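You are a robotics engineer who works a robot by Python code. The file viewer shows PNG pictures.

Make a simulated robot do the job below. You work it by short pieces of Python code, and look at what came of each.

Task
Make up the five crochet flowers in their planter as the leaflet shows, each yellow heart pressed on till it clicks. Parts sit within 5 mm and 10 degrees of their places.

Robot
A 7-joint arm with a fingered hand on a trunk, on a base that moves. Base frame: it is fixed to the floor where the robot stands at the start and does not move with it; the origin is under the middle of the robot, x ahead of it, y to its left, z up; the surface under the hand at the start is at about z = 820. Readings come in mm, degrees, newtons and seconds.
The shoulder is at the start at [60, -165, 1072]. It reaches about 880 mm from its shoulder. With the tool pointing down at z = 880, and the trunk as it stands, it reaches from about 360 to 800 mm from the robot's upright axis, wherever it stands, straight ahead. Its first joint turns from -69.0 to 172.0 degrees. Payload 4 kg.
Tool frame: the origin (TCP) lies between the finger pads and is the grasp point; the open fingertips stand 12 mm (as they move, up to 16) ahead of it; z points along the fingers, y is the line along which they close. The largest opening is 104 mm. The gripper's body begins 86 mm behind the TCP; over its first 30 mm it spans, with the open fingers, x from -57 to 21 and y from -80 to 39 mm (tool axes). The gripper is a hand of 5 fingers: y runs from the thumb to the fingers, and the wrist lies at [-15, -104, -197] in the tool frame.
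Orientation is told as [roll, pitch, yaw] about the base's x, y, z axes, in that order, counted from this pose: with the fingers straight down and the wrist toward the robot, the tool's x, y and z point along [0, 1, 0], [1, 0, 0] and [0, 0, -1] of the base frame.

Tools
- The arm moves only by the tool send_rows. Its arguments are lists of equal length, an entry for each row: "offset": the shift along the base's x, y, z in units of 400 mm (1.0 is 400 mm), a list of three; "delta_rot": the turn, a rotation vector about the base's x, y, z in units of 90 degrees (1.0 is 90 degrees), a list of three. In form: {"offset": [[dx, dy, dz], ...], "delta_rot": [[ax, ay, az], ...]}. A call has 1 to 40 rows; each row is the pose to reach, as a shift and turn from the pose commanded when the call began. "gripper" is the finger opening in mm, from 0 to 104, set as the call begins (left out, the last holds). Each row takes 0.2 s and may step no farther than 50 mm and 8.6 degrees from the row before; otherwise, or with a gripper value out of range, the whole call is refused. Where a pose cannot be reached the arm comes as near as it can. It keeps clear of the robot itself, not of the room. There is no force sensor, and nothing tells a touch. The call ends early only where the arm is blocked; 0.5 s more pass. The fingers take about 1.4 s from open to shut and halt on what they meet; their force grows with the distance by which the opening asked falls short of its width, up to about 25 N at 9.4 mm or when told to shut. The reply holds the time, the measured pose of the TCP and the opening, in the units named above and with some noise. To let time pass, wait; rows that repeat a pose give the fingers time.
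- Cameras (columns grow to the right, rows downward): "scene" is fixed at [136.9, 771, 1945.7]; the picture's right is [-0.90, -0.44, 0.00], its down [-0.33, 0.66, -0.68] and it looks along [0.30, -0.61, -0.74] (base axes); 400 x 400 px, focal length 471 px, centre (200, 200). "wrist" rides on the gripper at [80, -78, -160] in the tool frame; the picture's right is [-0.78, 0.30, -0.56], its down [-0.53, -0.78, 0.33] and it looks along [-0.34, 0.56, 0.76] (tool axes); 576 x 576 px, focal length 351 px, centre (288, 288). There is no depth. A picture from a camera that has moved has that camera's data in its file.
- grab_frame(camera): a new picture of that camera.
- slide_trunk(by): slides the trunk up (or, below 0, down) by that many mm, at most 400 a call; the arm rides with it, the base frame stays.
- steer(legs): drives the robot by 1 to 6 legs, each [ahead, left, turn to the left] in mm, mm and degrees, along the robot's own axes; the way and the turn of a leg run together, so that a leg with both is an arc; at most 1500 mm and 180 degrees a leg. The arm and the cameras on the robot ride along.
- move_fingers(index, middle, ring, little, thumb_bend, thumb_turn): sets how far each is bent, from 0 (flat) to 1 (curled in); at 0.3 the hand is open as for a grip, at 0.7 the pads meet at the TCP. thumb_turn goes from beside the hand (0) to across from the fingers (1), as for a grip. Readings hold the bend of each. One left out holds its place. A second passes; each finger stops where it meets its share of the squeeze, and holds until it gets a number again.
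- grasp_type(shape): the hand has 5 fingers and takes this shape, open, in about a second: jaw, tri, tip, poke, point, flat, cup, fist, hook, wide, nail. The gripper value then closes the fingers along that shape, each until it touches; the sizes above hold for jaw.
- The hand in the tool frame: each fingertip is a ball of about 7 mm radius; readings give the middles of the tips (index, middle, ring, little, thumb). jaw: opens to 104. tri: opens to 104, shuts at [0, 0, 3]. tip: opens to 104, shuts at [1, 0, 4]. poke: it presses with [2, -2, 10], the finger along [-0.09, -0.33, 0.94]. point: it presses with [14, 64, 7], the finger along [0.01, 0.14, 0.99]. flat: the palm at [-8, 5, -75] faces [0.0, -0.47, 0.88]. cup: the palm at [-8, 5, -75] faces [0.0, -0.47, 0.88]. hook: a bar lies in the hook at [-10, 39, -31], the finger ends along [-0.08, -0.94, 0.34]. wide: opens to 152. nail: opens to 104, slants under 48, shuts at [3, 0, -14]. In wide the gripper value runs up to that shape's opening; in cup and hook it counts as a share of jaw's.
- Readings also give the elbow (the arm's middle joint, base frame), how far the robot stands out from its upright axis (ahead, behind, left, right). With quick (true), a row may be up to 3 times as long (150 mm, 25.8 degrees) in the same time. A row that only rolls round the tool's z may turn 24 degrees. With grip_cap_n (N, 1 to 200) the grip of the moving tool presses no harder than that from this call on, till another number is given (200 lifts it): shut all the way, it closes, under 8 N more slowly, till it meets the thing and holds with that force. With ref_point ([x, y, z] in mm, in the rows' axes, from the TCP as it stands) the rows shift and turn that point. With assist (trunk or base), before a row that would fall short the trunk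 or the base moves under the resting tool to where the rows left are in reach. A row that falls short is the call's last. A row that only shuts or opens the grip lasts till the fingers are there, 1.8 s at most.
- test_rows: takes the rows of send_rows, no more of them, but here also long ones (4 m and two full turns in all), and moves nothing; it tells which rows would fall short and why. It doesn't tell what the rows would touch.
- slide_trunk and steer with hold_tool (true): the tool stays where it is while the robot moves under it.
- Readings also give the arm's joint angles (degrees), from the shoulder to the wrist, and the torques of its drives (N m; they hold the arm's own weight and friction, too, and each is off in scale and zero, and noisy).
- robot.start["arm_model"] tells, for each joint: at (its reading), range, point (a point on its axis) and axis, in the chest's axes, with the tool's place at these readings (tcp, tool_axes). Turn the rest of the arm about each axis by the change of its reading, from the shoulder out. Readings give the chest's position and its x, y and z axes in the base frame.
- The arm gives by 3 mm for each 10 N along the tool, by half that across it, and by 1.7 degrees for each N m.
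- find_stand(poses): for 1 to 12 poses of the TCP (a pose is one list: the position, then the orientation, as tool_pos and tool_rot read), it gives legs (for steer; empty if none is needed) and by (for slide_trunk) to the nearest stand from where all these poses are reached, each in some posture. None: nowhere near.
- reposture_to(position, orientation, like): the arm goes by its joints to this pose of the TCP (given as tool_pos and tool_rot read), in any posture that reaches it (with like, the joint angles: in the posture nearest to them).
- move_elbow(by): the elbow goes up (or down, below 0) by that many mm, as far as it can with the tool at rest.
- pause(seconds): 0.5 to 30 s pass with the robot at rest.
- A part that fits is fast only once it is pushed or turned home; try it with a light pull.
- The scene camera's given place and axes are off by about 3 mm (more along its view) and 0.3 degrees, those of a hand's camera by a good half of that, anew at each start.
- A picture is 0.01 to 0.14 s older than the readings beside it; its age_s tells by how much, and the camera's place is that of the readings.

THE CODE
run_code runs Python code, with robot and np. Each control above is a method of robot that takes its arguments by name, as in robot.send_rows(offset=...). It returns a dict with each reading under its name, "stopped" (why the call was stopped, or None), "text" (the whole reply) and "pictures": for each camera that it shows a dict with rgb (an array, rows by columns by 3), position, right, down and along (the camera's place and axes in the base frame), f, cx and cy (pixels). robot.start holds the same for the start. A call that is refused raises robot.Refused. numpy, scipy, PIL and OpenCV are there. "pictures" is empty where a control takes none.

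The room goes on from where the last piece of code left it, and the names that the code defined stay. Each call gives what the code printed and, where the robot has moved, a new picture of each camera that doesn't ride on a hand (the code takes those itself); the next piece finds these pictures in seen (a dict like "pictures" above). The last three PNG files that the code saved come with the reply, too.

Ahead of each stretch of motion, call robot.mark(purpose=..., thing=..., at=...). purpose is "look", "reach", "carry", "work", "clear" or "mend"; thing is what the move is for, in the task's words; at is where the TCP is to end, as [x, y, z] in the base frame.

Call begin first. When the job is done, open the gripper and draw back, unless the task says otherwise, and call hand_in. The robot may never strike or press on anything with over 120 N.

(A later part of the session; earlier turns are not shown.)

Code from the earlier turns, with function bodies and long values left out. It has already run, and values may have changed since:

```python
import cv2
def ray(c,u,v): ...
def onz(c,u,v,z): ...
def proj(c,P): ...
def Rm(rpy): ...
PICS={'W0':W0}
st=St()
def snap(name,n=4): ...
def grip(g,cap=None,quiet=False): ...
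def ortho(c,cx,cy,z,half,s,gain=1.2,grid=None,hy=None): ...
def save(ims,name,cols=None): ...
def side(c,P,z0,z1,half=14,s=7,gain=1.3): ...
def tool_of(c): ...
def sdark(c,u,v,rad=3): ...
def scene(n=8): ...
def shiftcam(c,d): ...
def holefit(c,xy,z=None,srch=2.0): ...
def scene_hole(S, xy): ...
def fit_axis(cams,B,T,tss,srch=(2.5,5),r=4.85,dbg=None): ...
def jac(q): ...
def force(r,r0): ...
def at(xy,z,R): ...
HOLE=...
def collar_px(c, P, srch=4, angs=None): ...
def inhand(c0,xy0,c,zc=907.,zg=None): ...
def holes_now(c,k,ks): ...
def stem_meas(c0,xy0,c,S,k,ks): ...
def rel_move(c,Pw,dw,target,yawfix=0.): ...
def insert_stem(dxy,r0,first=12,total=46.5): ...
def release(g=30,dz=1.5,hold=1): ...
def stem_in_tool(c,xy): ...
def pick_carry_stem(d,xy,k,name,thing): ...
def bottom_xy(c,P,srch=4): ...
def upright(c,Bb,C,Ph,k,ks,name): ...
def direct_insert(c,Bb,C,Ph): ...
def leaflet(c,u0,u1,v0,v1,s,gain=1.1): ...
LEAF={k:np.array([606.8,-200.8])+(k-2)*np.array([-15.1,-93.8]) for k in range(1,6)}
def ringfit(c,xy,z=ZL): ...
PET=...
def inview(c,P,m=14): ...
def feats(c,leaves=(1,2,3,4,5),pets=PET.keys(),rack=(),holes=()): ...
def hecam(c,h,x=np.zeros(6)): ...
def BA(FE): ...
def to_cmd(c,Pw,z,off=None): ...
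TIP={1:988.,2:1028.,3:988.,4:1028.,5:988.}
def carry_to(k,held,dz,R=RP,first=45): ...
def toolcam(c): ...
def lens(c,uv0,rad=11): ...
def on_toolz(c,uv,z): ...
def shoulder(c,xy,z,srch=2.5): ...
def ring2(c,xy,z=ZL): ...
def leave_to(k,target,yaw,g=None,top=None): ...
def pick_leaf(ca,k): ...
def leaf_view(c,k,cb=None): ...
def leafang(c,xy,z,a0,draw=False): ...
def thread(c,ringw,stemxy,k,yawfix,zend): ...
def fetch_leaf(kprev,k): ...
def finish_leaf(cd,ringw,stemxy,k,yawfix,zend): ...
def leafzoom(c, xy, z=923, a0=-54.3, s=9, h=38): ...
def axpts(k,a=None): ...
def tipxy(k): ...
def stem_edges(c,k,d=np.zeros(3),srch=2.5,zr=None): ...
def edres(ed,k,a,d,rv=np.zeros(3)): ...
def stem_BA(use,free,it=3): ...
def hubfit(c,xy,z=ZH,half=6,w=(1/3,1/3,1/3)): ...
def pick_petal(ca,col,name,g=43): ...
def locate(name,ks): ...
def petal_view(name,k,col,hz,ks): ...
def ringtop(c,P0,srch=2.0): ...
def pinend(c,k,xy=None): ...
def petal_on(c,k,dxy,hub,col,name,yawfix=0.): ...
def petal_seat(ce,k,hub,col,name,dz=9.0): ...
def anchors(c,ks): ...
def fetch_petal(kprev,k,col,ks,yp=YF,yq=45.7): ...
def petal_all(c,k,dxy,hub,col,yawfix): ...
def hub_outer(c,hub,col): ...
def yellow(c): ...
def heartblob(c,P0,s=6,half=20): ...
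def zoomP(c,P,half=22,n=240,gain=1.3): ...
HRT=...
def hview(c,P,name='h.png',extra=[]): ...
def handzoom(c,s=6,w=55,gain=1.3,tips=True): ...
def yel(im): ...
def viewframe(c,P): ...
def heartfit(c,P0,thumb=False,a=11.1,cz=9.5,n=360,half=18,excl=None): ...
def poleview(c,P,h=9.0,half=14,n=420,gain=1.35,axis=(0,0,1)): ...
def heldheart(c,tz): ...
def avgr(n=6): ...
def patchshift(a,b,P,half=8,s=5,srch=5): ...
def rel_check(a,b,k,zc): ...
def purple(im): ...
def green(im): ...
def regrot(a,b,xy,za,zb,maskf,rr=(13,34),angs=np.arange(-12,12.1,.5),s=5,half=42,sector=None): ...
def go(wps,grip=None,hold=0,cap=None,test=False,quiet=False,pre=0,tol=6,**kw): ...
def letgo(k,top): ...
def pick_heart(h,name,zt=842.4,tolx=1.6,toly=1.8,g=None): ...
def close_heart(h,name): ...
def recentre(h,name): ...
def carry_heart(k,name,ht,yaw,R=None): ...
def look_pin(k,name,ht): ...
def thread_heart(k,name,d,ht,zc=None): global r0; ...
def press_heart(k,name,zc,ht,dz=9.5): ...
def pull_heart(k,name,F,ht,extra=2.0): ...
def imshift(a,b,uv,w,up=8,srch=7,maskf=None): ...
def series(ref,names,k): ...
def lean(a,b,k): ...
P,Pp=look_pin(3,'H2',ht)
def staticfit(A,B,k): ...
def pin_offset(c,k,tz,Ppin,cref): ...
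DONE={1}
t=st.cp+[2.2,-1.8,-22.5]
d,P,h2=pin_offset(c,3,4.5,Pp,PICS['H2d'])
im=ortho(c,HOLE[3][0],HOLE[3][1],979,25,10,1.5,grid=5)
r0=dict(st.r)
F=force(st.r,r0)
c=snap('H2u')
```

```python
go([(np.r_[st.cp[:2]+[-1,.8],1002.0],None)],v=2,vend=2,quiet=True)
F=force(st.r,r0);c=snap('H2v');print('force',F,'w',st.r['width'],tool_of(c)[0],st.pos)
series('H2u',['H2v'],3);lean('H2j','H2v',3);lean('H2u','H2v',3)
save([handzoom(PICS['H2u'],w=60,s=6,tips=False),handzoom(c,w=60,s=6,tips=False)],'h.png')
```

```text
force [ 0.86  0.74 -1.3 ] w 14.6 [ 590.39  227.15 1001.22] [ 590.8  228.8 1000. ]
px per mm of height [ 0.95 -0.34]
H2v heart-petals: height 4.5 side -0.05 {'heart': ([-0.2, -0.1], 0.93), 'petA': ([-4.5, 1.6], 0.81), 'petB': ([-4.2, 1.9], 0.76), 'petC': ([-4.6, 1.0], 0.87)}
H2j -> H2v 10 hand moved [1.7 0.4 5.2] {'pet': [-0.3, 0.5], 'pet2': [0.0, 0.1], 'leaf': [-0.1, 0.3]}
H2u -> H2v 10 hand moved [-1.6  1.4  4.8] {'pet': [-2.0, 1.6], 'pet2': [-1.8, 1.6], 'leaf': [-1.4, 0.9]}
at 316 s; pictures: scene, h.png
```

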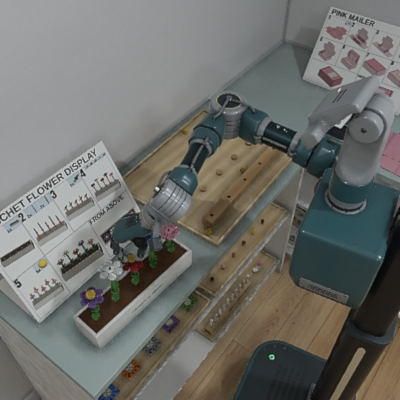

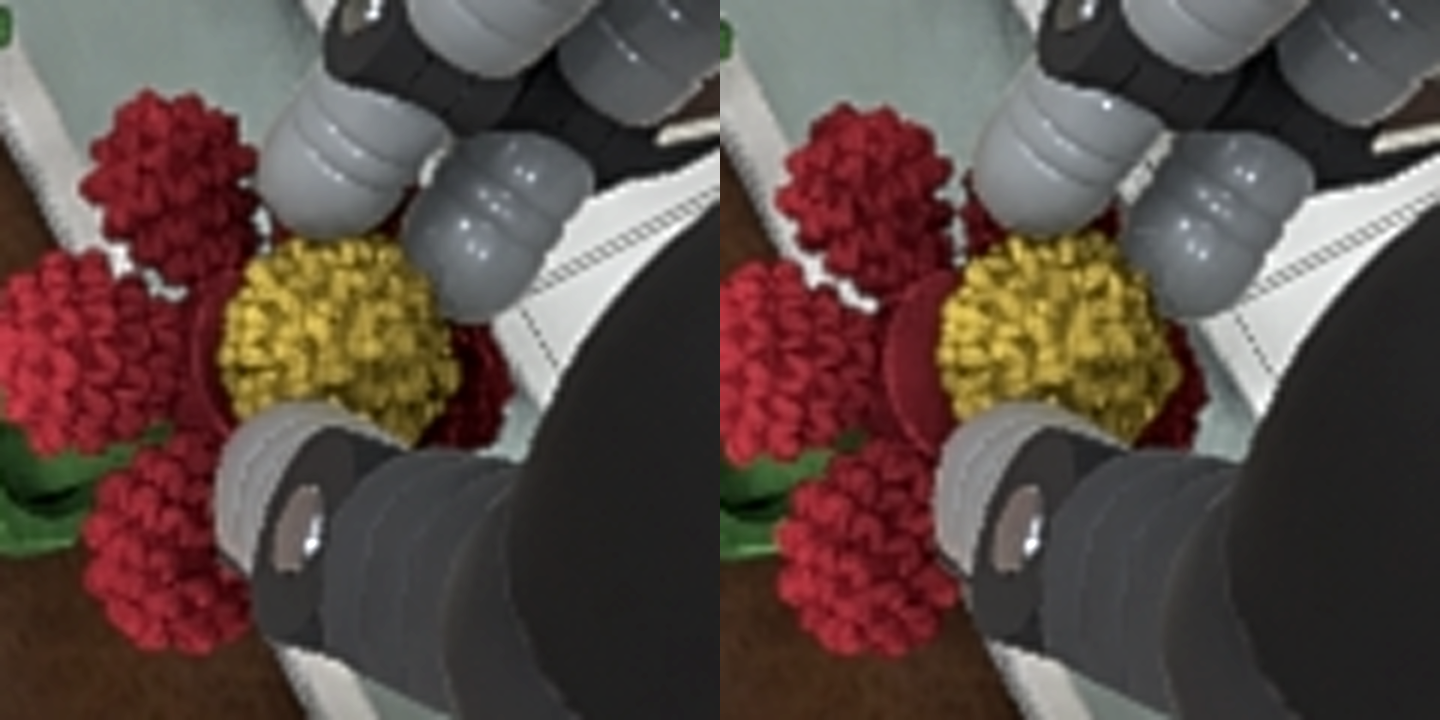

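```python
def ray3(c,P):
    d=np.array(P)-c['position'];return d/np.linalg.norm(d)
def tri2(cs,Ps):
    A=np.zeros((3,3));b=np.zeros(3)
    for c,P in zip(cs,Ps):
        d=ray3(c,P);M=np.eye(3)-np.outer(d,d);A+=M;b+=M@c['position']
    return np.linalg.solve(A,b)
# pedestal top/base and heart centre, same pairs of pictures
ims=[]
for nm in ['P3a','P3b','L3b','L4b','L5b','H2a']:
    c=PICS[nm]
    for P in [HRT[1],HRT[2]]:
        if inview(c,P,20) and not(nm=='H2a' and P is HRT[1]):
            Q=heartfit(c,P)[0];im,D,el,az=zoomP(c,Q,half=16,n=320,gain=1.4);cv2.putText(im,'%s el %.0f'%(nm,el),(4,14),0,.5,(255,0,0),1);ims.append(im)
save(ims,'h.png',6)
def floorz(a,b,xy,half=14):
    best=[]
    for z in np.arange(822,834,.5):
        A=ortho(PICS[a],xy[0],xy[1],z,half,3,1.).astype(np.float32).sum(2);B=ortho(PICS[b],xy[0],xy[1],z,half,3,1.).astype(np.float32).sum(2)
        hp=lambda g:cv2.GaussianBlur(g,(0,0),1.5)-cv2.GaussianBlur(g,(0,0),10)
        best.append((np.corrcoef(hp(A).ravel(),hp(B).ravel())[0,1],z))
    return max(best)
for a,b in [('L1a','L3a'),('L1b','L3b'),('L1b','L4b'),('H1a','L3b'),('H1a','L4b'),('H1a','L5b'),('L1b','L5b')]:
    Ps=[heartfit(PICS[n],HRT[2])[0] for n in (a,b)];print(a,b,tri2([PICS[a],PICS[b]],Ps))
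ims=[]
for nm in ['H1a','H2a','H2b']:
    c=PICS[nm]
    for xy in [LEAF[1][:2],LEAF[2][:2],LEAF[3][:2]]:
        if inview(c,np.r_[xy,833],20):
            im,D,el,az=zoomP(c,np.r_[xy,837.5],half=18,n=360,gain=1.4);cv2.putText(im,'%s el %.1f'%(nm,el),(4,14),0,.5,(255,0,0),1);ims.append(im)
for nm in ['P3b','P4b']:
    c=PICS[nm]
    for k in PET:
        xy=np.array(PET[k][:2])
        if inview(c,np.r_[xy,833],20):
            im,D,el,az=zoomP(c,np.r_[xy,837.5],half=18,n=360,gain=1.4);cv2.putText(im,'%s el %.1f'%(nm,el),(4,14),0,.5,(255,0,0),1);ims.append(im)
save(ims,'h2.png',5)
```

```text
L1a L3a [ 567.16 -144.39  838.2 ]
L1b L3b [ 566.89 -144.72  837.22]
L1b L4b [ 566.82 -145.01  838.77]
H1a L3b [ 568.29 -143.94  837.12]
H1a L4b [ 568.21 -143.76  838.46]
H1a L5b [ 568.22 -143.68  839.11]
L1b L5b [ 566.86 -145.14  839.4 ]
at 316 s; pictures: h.png, h2.png
```

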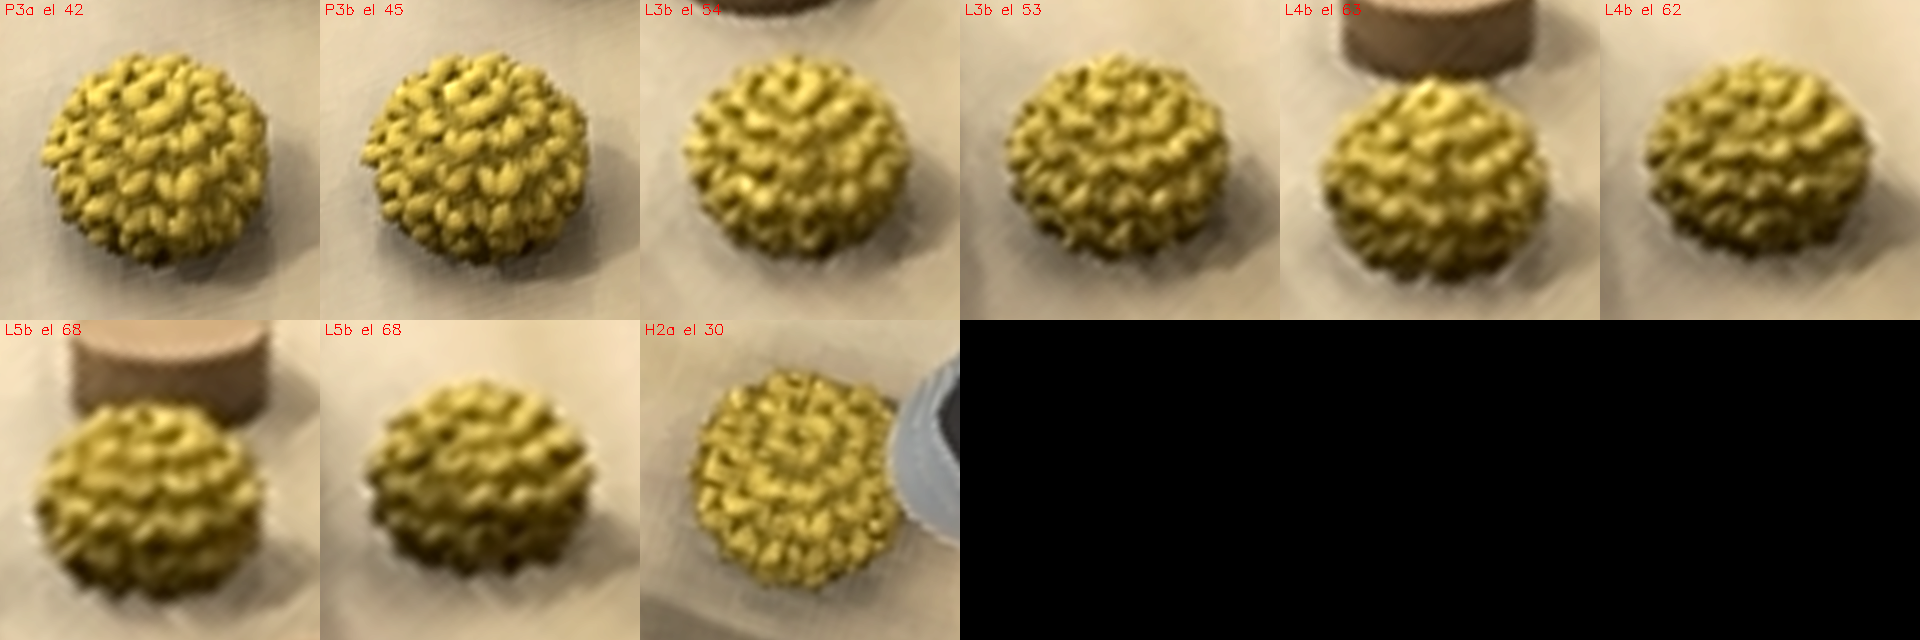

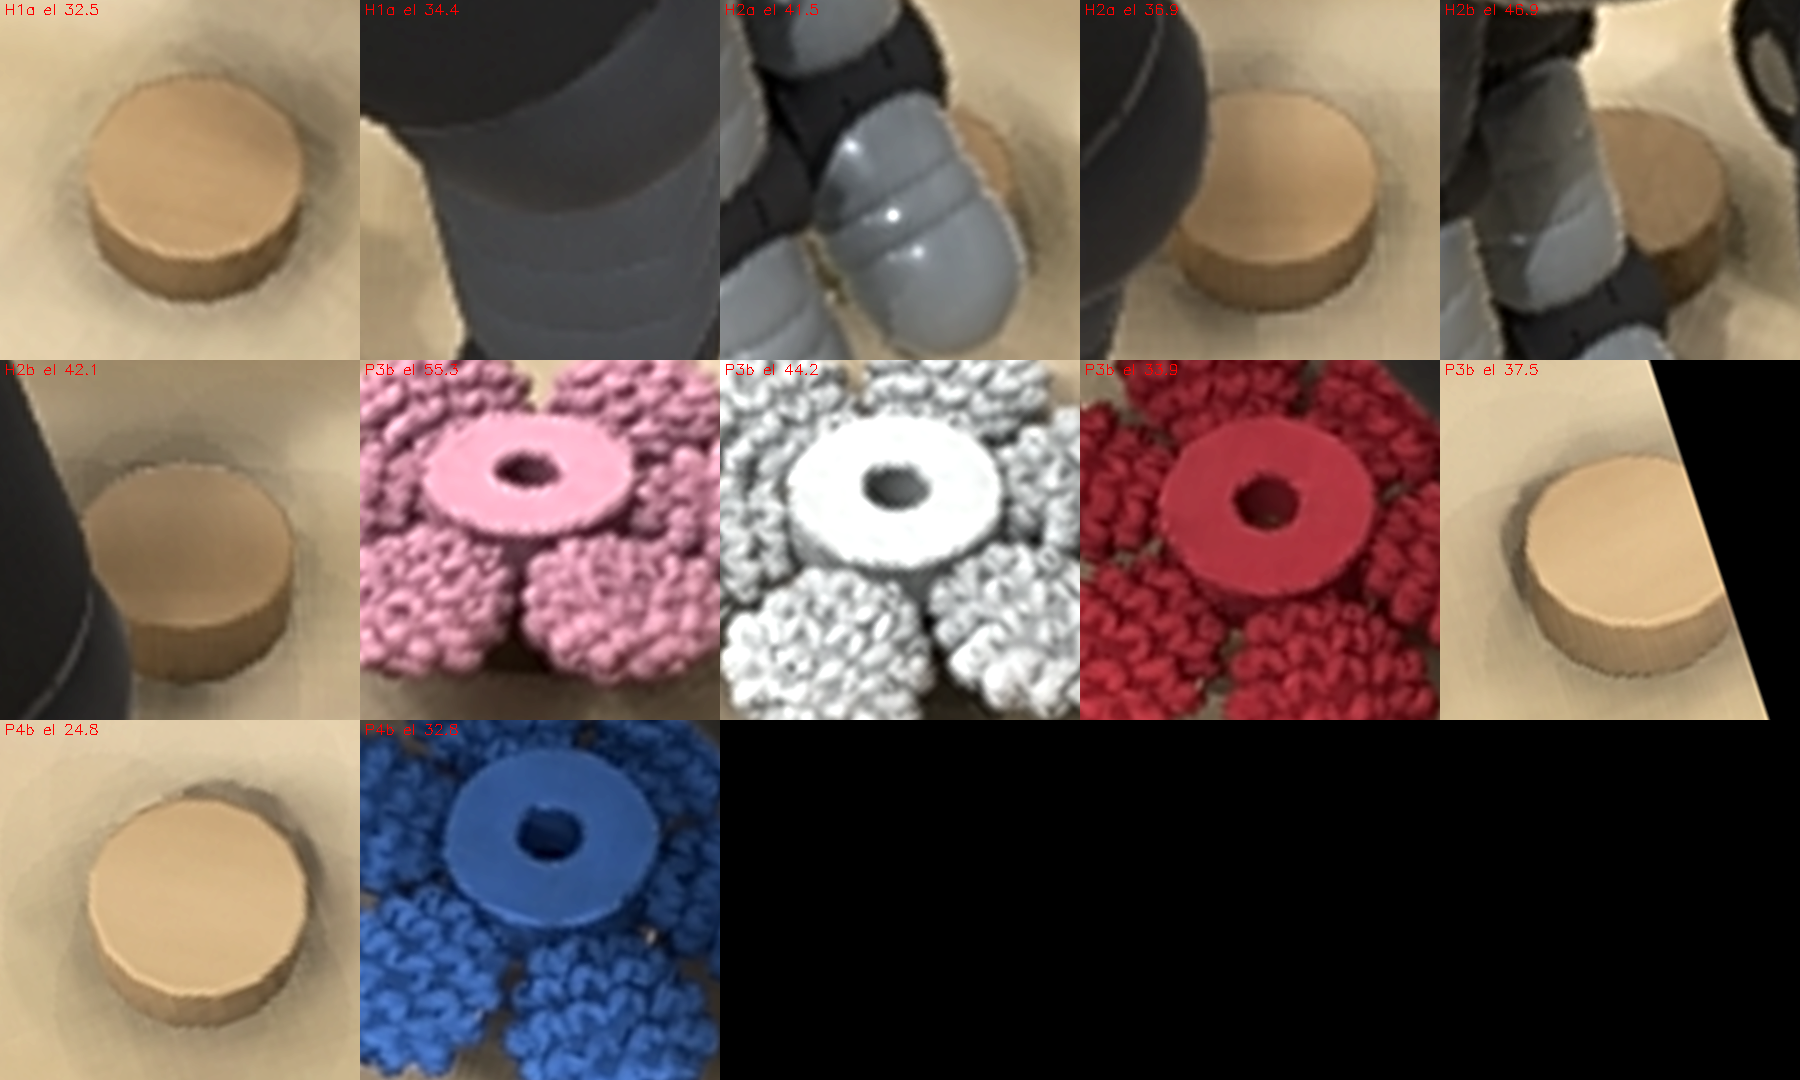

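```python
def red(im):
    im=im.astype(float);return (im[...,0]>im[...,1]*1.8)&(im[...,0]>im[...,2]*1.6)&(im[...,2]>im[...,1]*.9)
A=np.arange(-8,8.1,.5)
for b,dz in [('H1f',0),('H1g',0),('H1h',0),('H1i',.5),('H1j',4.5),('H1k',4.5),('H1m',0),('H1n',0),('H1o',0)]:
    print(b,'petals',regrot(PICS['H1e'],PICS[b],HOLE[1],977,977+dz,purple,sector=(135,85),angs=A)[:2],'leaf',regrot(PICS['H1e'],PICS[b],HOLE[1],924,924+dz,green,rr=(8,36),sector=(145,40),angs=A)[:2])
for b in ['H2h','H2i','H2e','H2f','H2g','H2k','H2l','H2m','H2n','H2o','H2q','H2r','H2s','H2t','H2u','H2v']:
    print(b,'petals',regrot(PICS['H2j'],PICS[b],HOLE[3],977,977,red,sector=(130,85),angs=A)[:2],'leaf',regrot(PICS['H2j'],PICS[b],HOLE[3],924,924,green,rr=(8,36),sector=(135,40),angs=A)[:2])
ims=[]
for nm in ['now0','H2j','H2o','H2r','H2v']:
    for k in [3,4]:
        im=side(PICS[nm],HOLE[k],875,935,half=16,s=7,gain=2.0);cv2.putText(im,'%s %d'%(nm,k),(60,16),0,.6,(255,255,0),2);ims.append(im)
save(ims,'h.png',5)
```

```text
H1f petals (0.698, np.float64(0.5)) leaf (0.895, np.float64(0.0))
H1g petals (0.654, np.float64(0.5)) leaf (0.907, np.float64(-0.5))
H1h petals (0.588, np.float64(0.5)) leaf (0.902, np.float64(0.5))
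H1i petals (0.717, np.float64(0.5)) leaf (0.907, np.float64(0.0))
H1j petals (0.764, np.float64(4.5)) leaf (0.867, np.float64(4.5))
H1k petals (0.742, np.float64(-3.0)) leaf (0.886, np.float64(-3.0))
H1m petals (0.692, np.float64(-3.0)) leaf (0.876, np.float64(-2.0))
H1n petals (0.741, np.float64(-6.0)) leaf (0.891, np.float64(-6.5))
H1o petals (0.702, np.float64(-5.5)) leaf (0.887, np.float64(-5.5))
H2h petals (0.784, np.float64(0.5)) leaf (0.889, np.float64(0.5))
H2i petals (0.842, np.float64(0.0)) leaf (0.896, np.float64(0.0))
H2e petals (0.825, np.float64(0.0)) leaf (0.872, np.float64(0.5))
H2f petals (0.687, np.float64(0.5)) leaf (0.873, np.float64(0.0))
H2g petals (0.861, np.float64(-0.5)) leaf (0.864, np.float64(0.5))
H2k petals (0.661, np.float64(1.0)) leaf (0.857, np.float64(-0.5))
H2l petals (0.744, np.float64(0.5)) leaf (0.876, np.float64(0.5))
H2m petals (0.854, np.float64(-0.5)) leaf (0.872, np.float64(0.5))
H2n petals (0.7, np.float64(-0.5)) leaf (0.885, np.float64(0.0))
H2o petals (0.779, np.float64(-0.5)) leaf (0.862, np.float64(-0.5))
H2q petals (0.805, np.float64(0.5)) leaf (0.866, np.float64(0.5))
H2r petals (0.775, np.float64(0.0)) leaf (0.885, np.float64(-0.5))
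H2s petals (0.747, np.float64(2.0)) leaf (0.888, np.float64(0.5))
H2t petals (0.795, np.float64(1.0)) leaf (0.873, np.float64(0.5))
H2u petals (0.824, np.float64(-1.0)) leaf (0.872, np.float64(-1.0))
H2v petals (0.844, np.float64(-1.0)) leaf (0.871, np.float64(-1.0))
at 316 s; pictures: h.png
```

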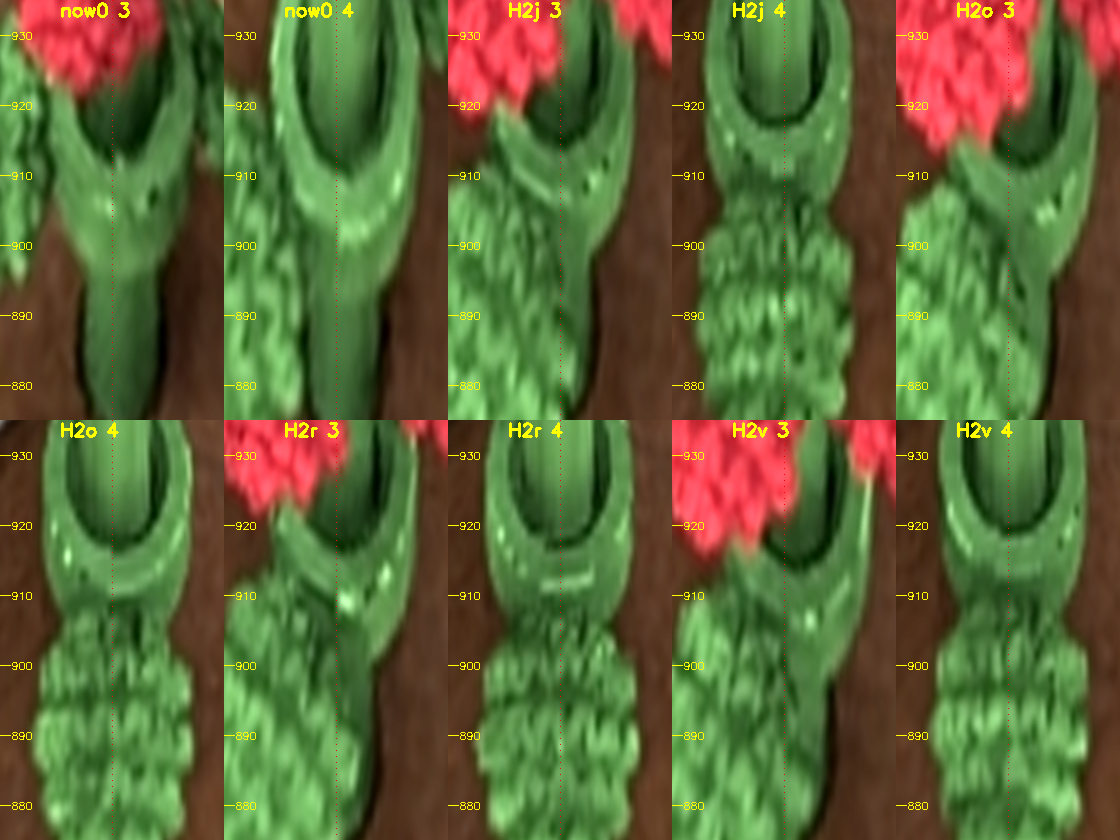

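```python
grip(8,7,quiet=True)
c=snap('H5c0');print('in hand',heldheart(c,5.0)[1],st.r['width']);series('H2v',['H5c0'],3)
ht=np.array([1.8,.6,5.0]);R=Rm([0,0,15]);Pt=np.r_[HOLE[5],TIP[5]+31]-R@ht+[1,-.5,1]
w=[(np.r_[st.cp[:2],1058],None),(np.r_[Pt[:2]+[3,12],1058],R),(Pt,R)]
go(w,v=36,blend=16,vend=9,test=True)
save([handzoom(PICS['H2v'],w=60,s=6,tips=False),handzoom(c,w=60,s=6,tips=False)],'h.png')
```

```text
in hand [2.33 0.15 5.  ] 13.4
px per mm of height [ 0.94 -0.35]
H5c0 heart-petals: height 1.5 side -0.01 {'heart': ([0.8, -0.9], 0.78), 'petA': ([-0.8, -0.2], 0.86), 'petB': ([-0.5, -0.4], 0.85), 'petC': ([-0.8, -0.4], 0.82)}
8 every row is in reach
fingertips at the last pose, as now bent (base frame): [[568.0, 113.0, 1020.0], [573.0, 96.0, 1020.0], [558.0, 75.0, 1084.0], [559.0, 64.0, 1090.0], [544.0, 97.0, 1021.0]]
at 316 s; pictures: scene, h.png
```

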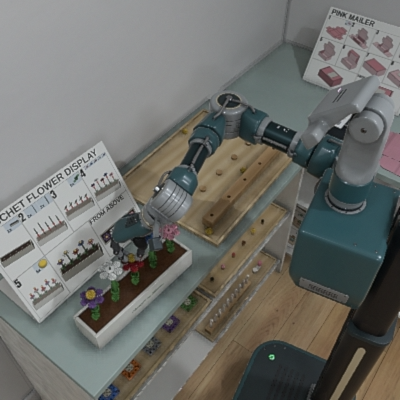

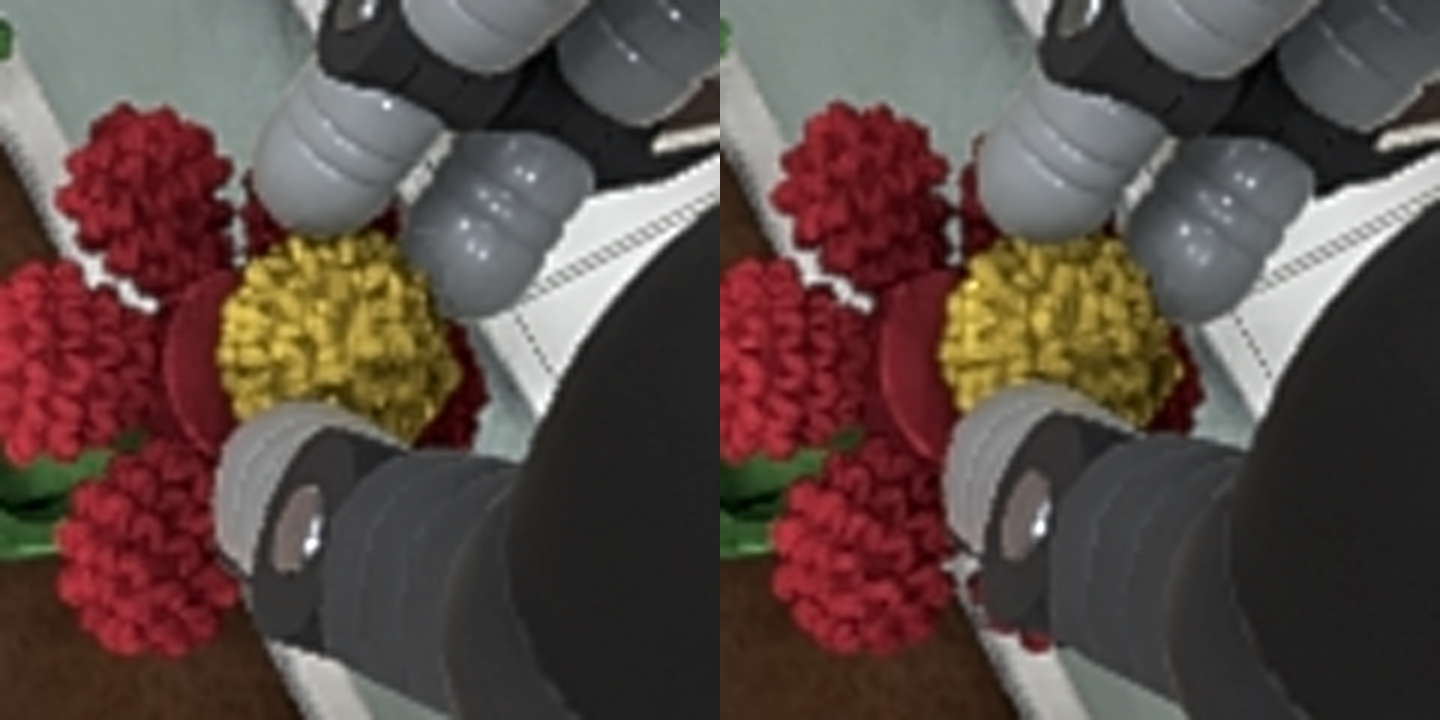

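```python
robot.mark(purpose='carry',thing='yellow heart',at=(np.r_[HOLE[5],988.5]-R@ht).tolist())
go(w,v=30,blend=16,vend=9,acc=8)
P,Pp=look_pin(5,'H5',ht)
```

```text
t 318.8 pos [554.4, 99.3, 1024.2] rot [0.3, 0.1, 15.3] w 8.7 stopped None 
  q [95.9, 31.5, -88.2, 127.0, 60.5, -84.9, 81.8] elbow [467.3, -258.6, 1217.9] chest [111.5, 63.8, 1184.2] 
  tips [[7.7, 10.3, 4.1], [-9.1, 11.2, 2.8], [-24.6, -7.4, -55.4], [-37.2, -8.1, -61.9], [-0.3, -11.5, 3.1]] 
  tq [14.66, 0.18, 6.66, -0.59, -0.74, 0.11, 0.01]
Traceback (most recent call last):
  File "code132", line 3, in <module>
    P,Pp=look_pin(5,'H5',ht)
         ~~~~~~~~^^^^^^^^^^^
  File "code108", line 8, in look_pin
    c=snap(name+'d');P,h2,sc,e=heldheart(c,ht[2]);Pp,e2,an=pinend(c,k)
                               ~~~~~~~~~^^^^^^^^^
  File "code91", line 6, in heldheart
    p,R=tool_of(c);P0=p+R@[1.5,1.8,tz];P,k,e=heartfit(c,P0,thumb=True);return P,R.T@(P-p),k,e
                                             ~~~~~~~~^^^^^^^^^^^^^^^^^
  File "code90", line 13, in heartfit
    k,lab,stt,cen=cv2.connectedComponentsWithStats(m);j=1+np.argmin(np.hypot(*(cen[1:]-n/2).T)-np.sqrt(stt[1:,4])*.5)
                                                          ~~~~~~~~~^^^^^^^^^^^^^^^^^^^^^^^^^^^^^^^^^^^^^^^^^^^^^^^^^^
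ValueError: attempt to get argmin of an empty sequence
at 319 s; pictures: scene
```

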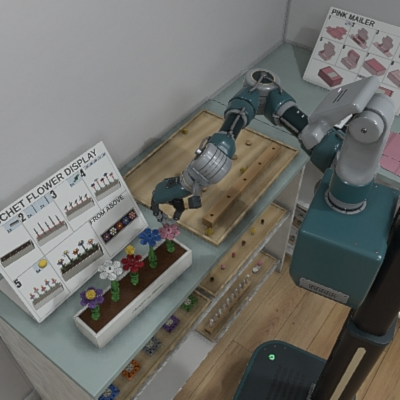

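```python
c=snap('lost',6);S=scene()
save(cv2.resize(c['rgb'],None,fx=1.8,fy=1.8,interpolation=cv2.INTER_CUBIC),'h.png')
save(np.clip(cv2.resize(S['rgb'][150:400,20:300],None,fx=4.5,fy=4.5,interpolation=cv2.INTER_CUBIC)*1.3,0,255).astype(np.uint8),'sc.png')
```

```text
at 319 s; pictures: h.png, sc.png
```

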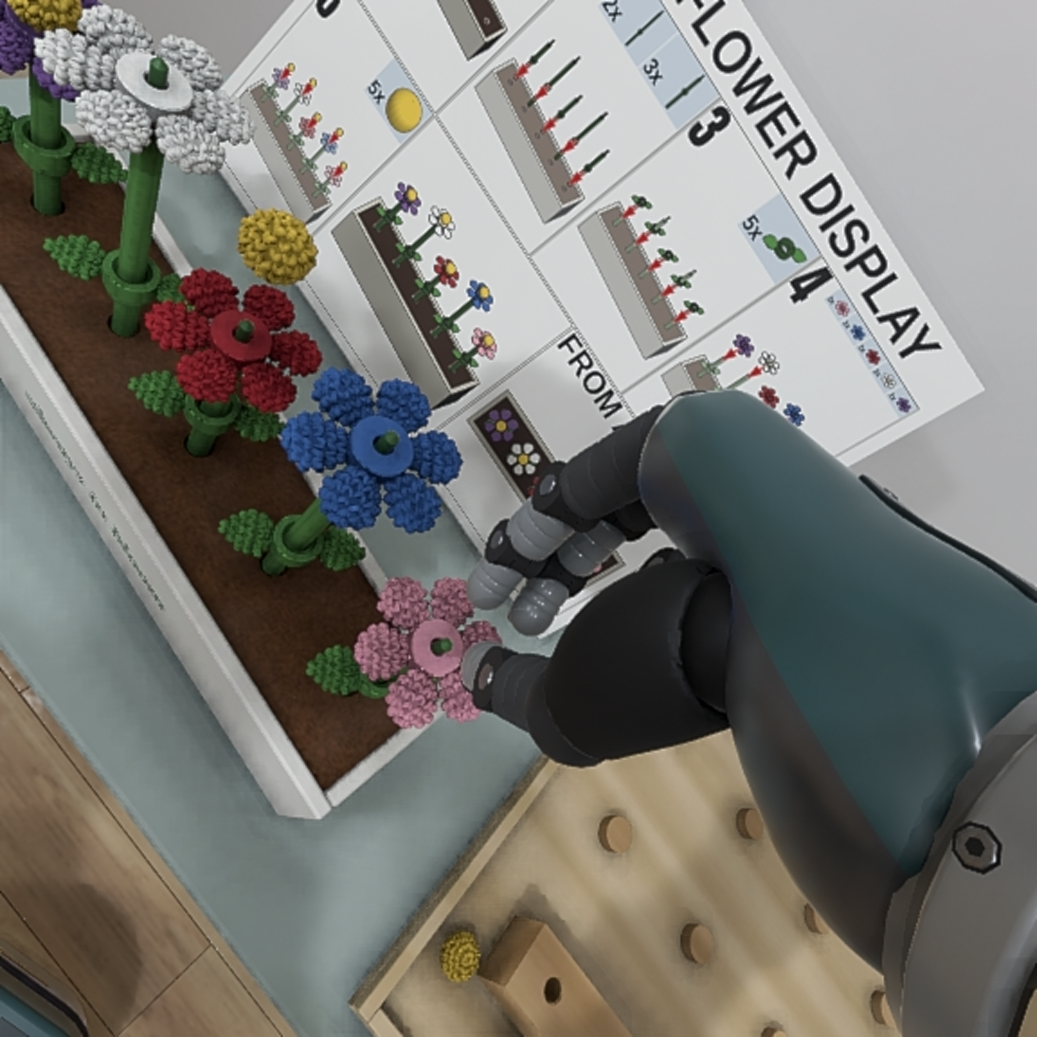

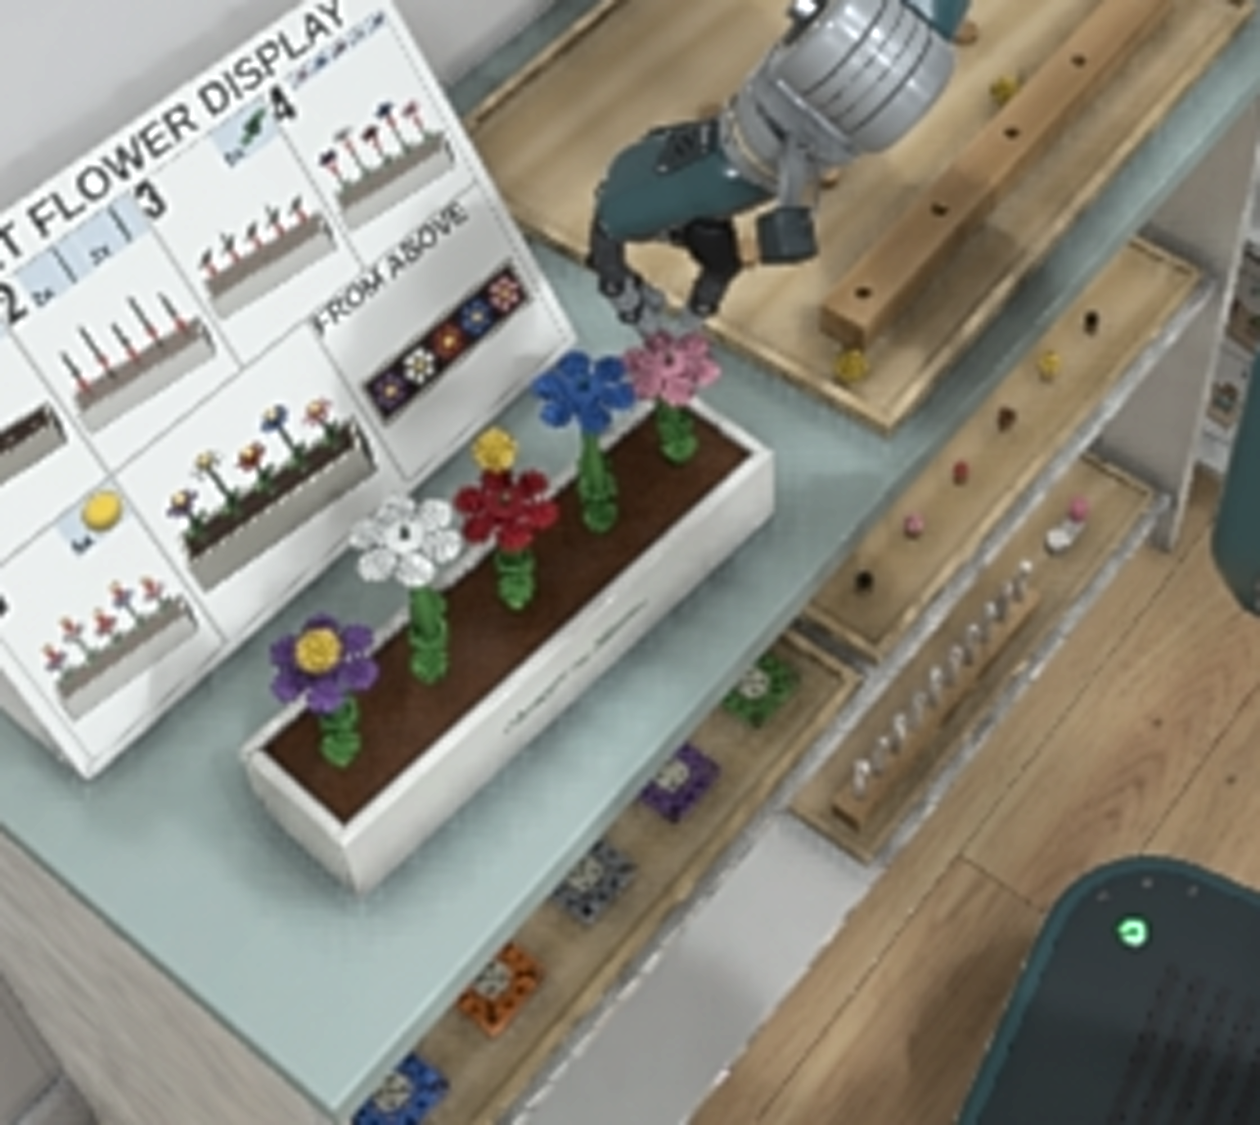

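```python
uvw=(278/1.8,246/1.8);uvs=(20+494/4.5,150+449/4.5)
def raypt(c,uv): return c['position']+ray(c,*uv)*100
Ph=tri2([c,S],[raypt(c,uvw),raypt(S,uvs)]);print(Ph)
# check the scene camera on the seated heart and the red pin
for uv,Pk in [((20+318/4.5,150+650/4.5),np.r_[HOLE[1],988]),((20+506/4.5,150+497/4.5),np.r_[HOLE[3],985])]:
    print(uv,proj(S,Pk))
for z in [1000,1010,1020,1030,1040]:
    P,sc,e=heartfit(c,onz(c,*uvw,z));print(z,P,P[:2]-tipxy(3),sc)
anchors(c,[2,3,4,5])
im=poleview(c,heartfit(c,onz(c,*uvw,Ph[2]))[0],half=18,n=500)
save([im,side(c,HOLE[3],960,1060,half=40,s=5)],'h.png')
```

```text
[ 593.68  231.76 1026.95]
(90.66666666666667, 294.44444444444446) [ 92.01 294.25]
(132.44444444444446, 260.44444444444446) [132.86 260.23]
1000 [ 614.92  243.98 1000.  ] [24.66 13.11] 1.1196467876880432
1010 [ 606.57  239.28 1010.  ] [16.31  8.41] 1.0590785440516135
1020 [ 598.2   234.57 1020.  ] [7.94 3.71] 0.998078707047611
1030 [ 589.85  229.87 1030.  ] [-0.4  -0.99] 0.9376315190324002
1040 [ 581.5   225.16 1040.  ] [-8.76 -5.7 ] 0.8773245617089797
  ring 2 [ 1.51 -0.55] 0.11  pin 2 [ 1.14 -0.27] 0.26 52
  ring 3 [-1.28 -0.51] 0.31  pin 3 [1.79 0.18] 0.09 37
  ring 4 [ 0.53 -0.15] 0.05  pin 4 [ 0.46 -0.48] 0.25 36
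  ring 5 [1.78 2.87] 0.28  pin 5 [1.56 0.25] 0.2 29
at 319 s; pictures: h.png
```

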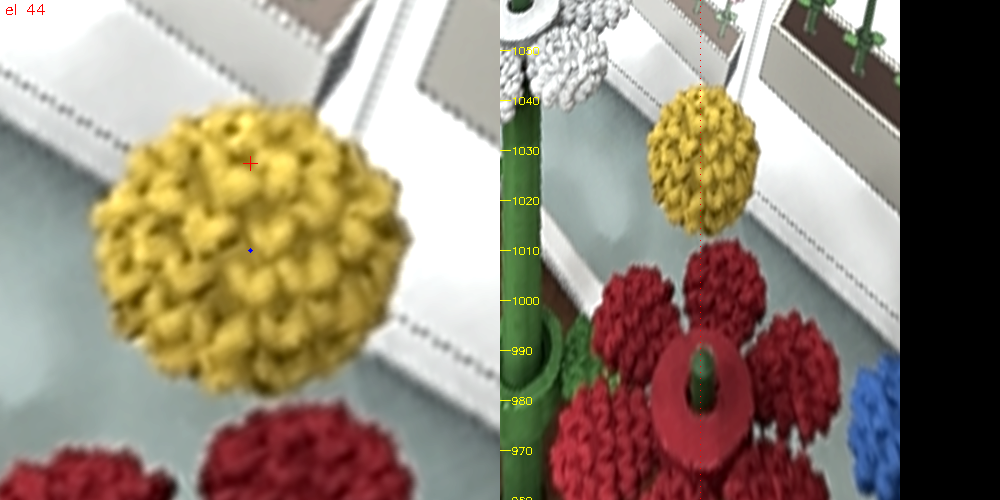

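```python
c=snap('lost2',10)
P=heartfit(c,np.r_[592,231,1027.5])[0]
a=poleview(c,P,half=15,n=600,gain=1.2)
b=poleview(PICS['P3b'],heartfit(PICS['P3b'],HRT[1])[0],half=15,n=600,gain=1.2)
d=poleview(PICS['L2b'],heartfit(PICS['L2b'],HRT[2])[0],half=15,n=600,gain=1.2)
save([a,b,d],'h.png')
def petalview(c,k,s=6,gain=1.3):
    im=ortho(c,HOLE[k][0],HOLE[k][1],TIP[k]-12,38,s,gain);n=38*s
    for a in 75.7+60*np.arange(6):
        cv2.line(im,(n,n),(int(n-n*np.sin(np.radians(a))),int(n-n*np.cos(np.radians(a)))),(255,255,0),1)
    return im
save([petalview(c,3),petalview(PICS['now0'],3),petalview(c,4),cv2.resize(leafzoom(c,HOLE[3]),None,fx=.66,fy=.66),cv2.resize(leafzoom(PICS['now0'],HOLE[3]),None,fx=.66,fy=.66),cv2.resize(leafzoom(c,HOLE[4]),None,fx=.66,fy=.66)],'h2.png',3)
```

```text
at 319 s; pictures: h.png, h2.png
```

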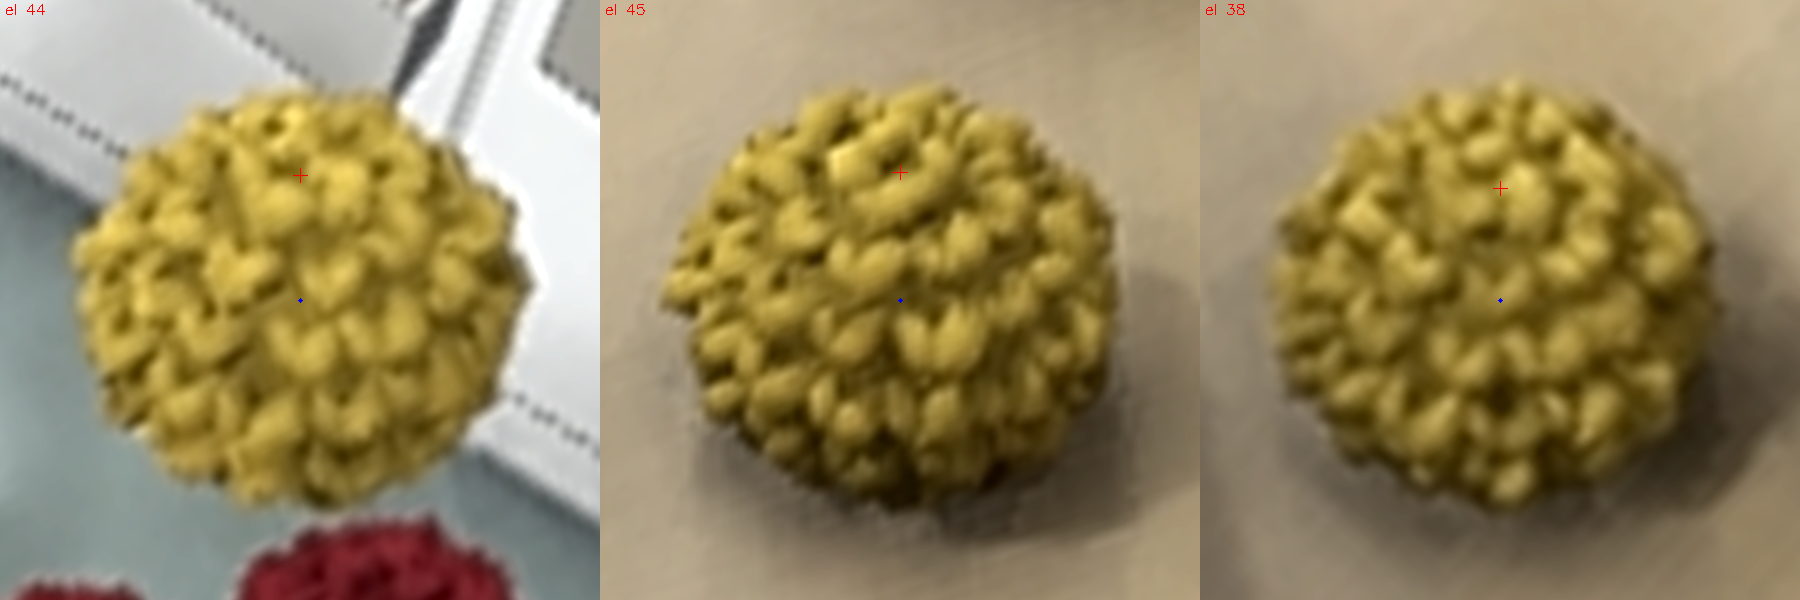

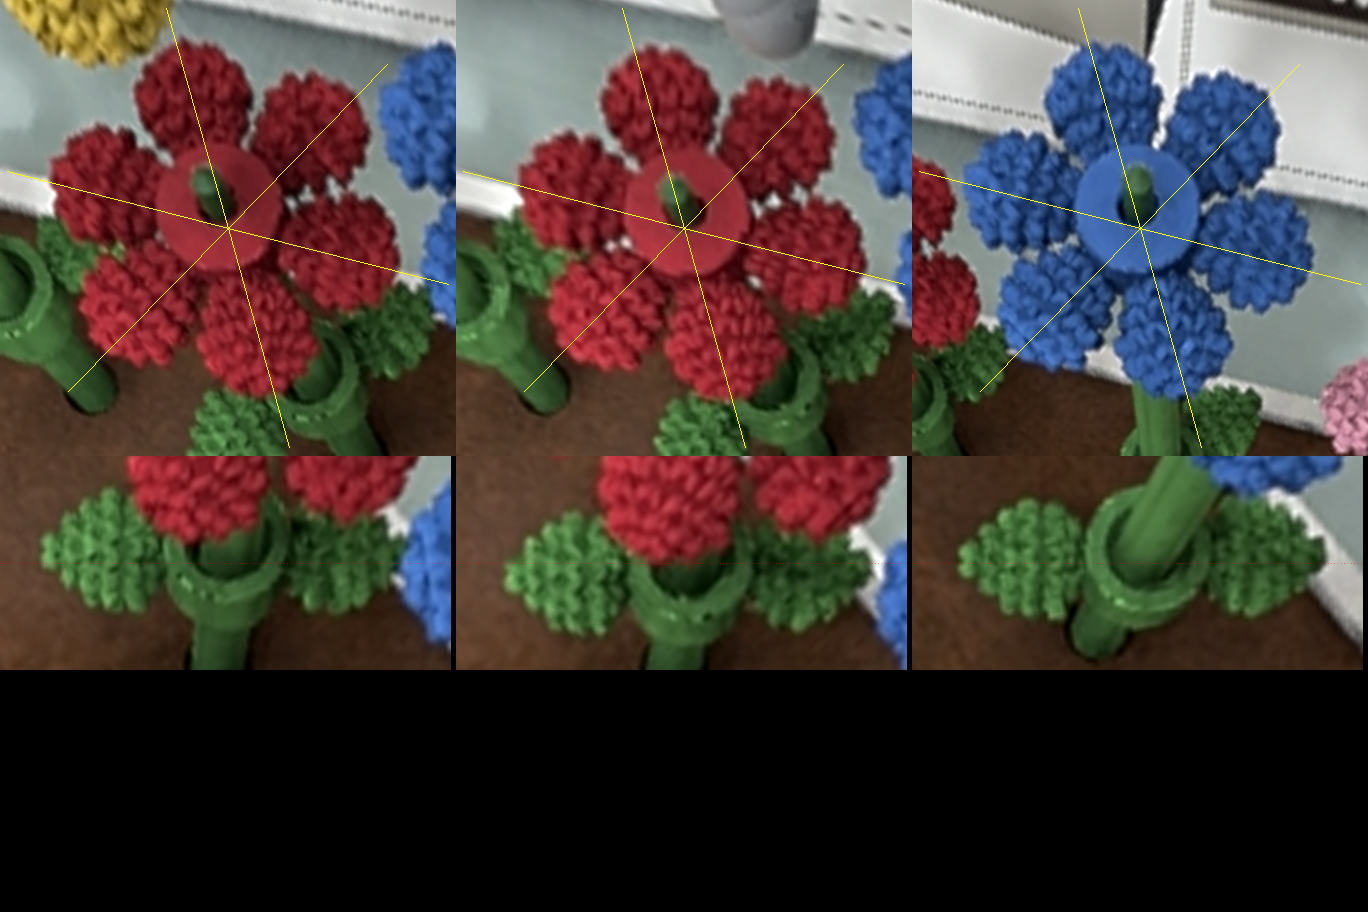

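```python
R=Rm([0,0,20]);tg=at(tipxy(3)+[.8,0],1060,R)+[1,-.5,0]
robot.mark(purpose='mend',thing='yellow heart',at=[tg[0],tg[1],1031])
go([(np.r_[st.cp[:2],1064],None),(tg+[0,0,4],R),(tg,R)],v=32,blend=14,vend=8,grip=34,cap=12)
c=snap('Ga');Pa=heartfit(c,np.r_[591,231,1027.5],thumb=True)[0];anchors(c,[2,3,4])
cl=PICS['lost2'];Pl=heartfit(cl,np.r_[592,231,1027.5])[0]
print(Pa,Pl,tri2([c,cl],[Pa,Pl]))
save([c['rgb'],handzoom(c,w=72,s=4,tips=False)],'h.png')
```

```text
t 320.7 pos [591.0, 231.5, 1059.6] rot [-0.2, -0.1, 19.8] w 33.9 stopped None 
  q [98.4, 9.7, -86.2, 104.5, 63.2, -84.0, 76.5] elbow [505.5, -134.8, 1238.7] chest [111.4, 64.5, 1187.1] 
  tips [[7.8, 24.0, 3.4], [-8.7, 23.1, 2.9], [-24.6, -7.4, -55.4], [-37.2, -8.1, -61.9], [-1.2, -24.1, 2.5]] 
  tq [16.09, 1.02, 7.26, -0.53, -0.81, 0.25, 0.02]
  ring 2 [1.24 0.15] 0.05  pin 2 [-0.  -0.1] 0.1 31
  ring 3 [ 1.41 -0.71] 0.08  pin 3 [1.35 0.85] 0.04 26
  ring 4 [0.65 0.91] 0.16  pin 4 [0.17 1.29] 0.21 36
[ 591.34  231.86 1027.5 ] [ 591.94  231.05 1027.5 ] [ 592.18  231.47 1026.67]
at 321 s; pictures: scene, h.png
```

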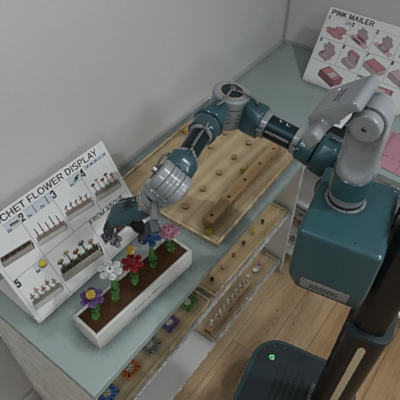

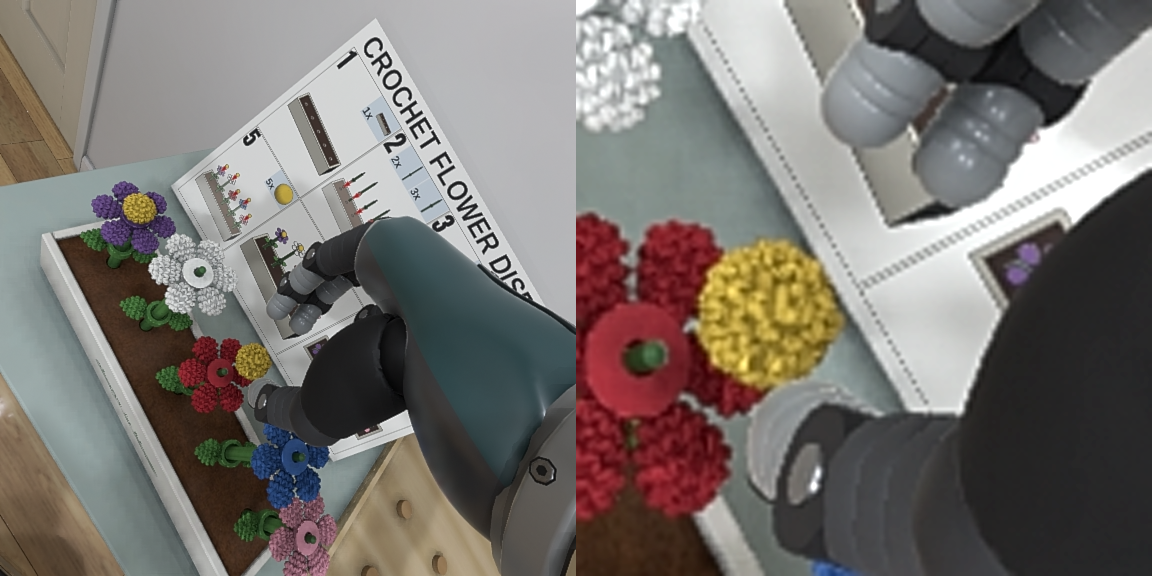

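```python
OFF=np.array([1.7,1.2,0.])
t=to_cmd(c,Pa,1030.3)
go([(t,None)],v=10,vend=6,quiet=True)
c=snap('Gb');P,k,e=heartfit(c,np.r_[591,231,1027.5],thumb=True);p,R=tool_of(c);ht=R.T@(P-p);print('before closing',P,p,ht,st.cp,st.pos);anchors(c,[2,3,4])
r0=dict(st.r)
if np.abs(ht-OFF)[:2].max()<1.8:
    grip(4,12,quiet=True);c2=snap('Gc');print('closed',heldheart(c2,ht[2])[1],st.r['width'],force(st.r,r0));lean('Gb','Gc',3);anchors(c2,[2,3,4])
    save([handzoom(c,w=72,s=5,tips=False),handzoom(c2,w=72,s=5,tips=False)],'h.png')
```

```text
before closing [ 591.52  230.15 1027.5 ] [ 589.88  226.14 1030.71] [3.23 2.89 3.21] [ 590.85  227.4  1032.15] [ 588.8  227.1 1030.2]
  ring 2 [ 1.2  -1.24] 0.06  pin 2 [ 0.74 -1.46] 0.17 36
  ring 3 [-3.31  3.14] 0.16  pin 3 [ 1.7  -0.95] 0.09 28
  ring 4 [ 0.83 -0.99] 0.1  pin 4 [ 0.73 -0.46] 0.09 40
closed [2.84 2.52 3.2 ] 17.1 [-0.2  -0.16  0.61]
Gb -> Gc 12 hand moved [ 0.6  0.1 -0.4] {'pet': [0.1, -0.2], 'pet2': [0.2, -0.1], 'leaf': [0.0, -0.2]}
  ring 2 [ 1.28 -1.26] 0.07  pin 2 [ 0.8  -1.62] 0.21 36
  ring 3 [-2.44  2.61] 0.16  pin 3 [ 1.84 -1.21] 0.1 28
  ring 4 [ 0.76 -1.02] 0.15  pin 4 [ 0.39 -0.98] 0.2 40
at 323 s; pictures: scene, h.png
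```

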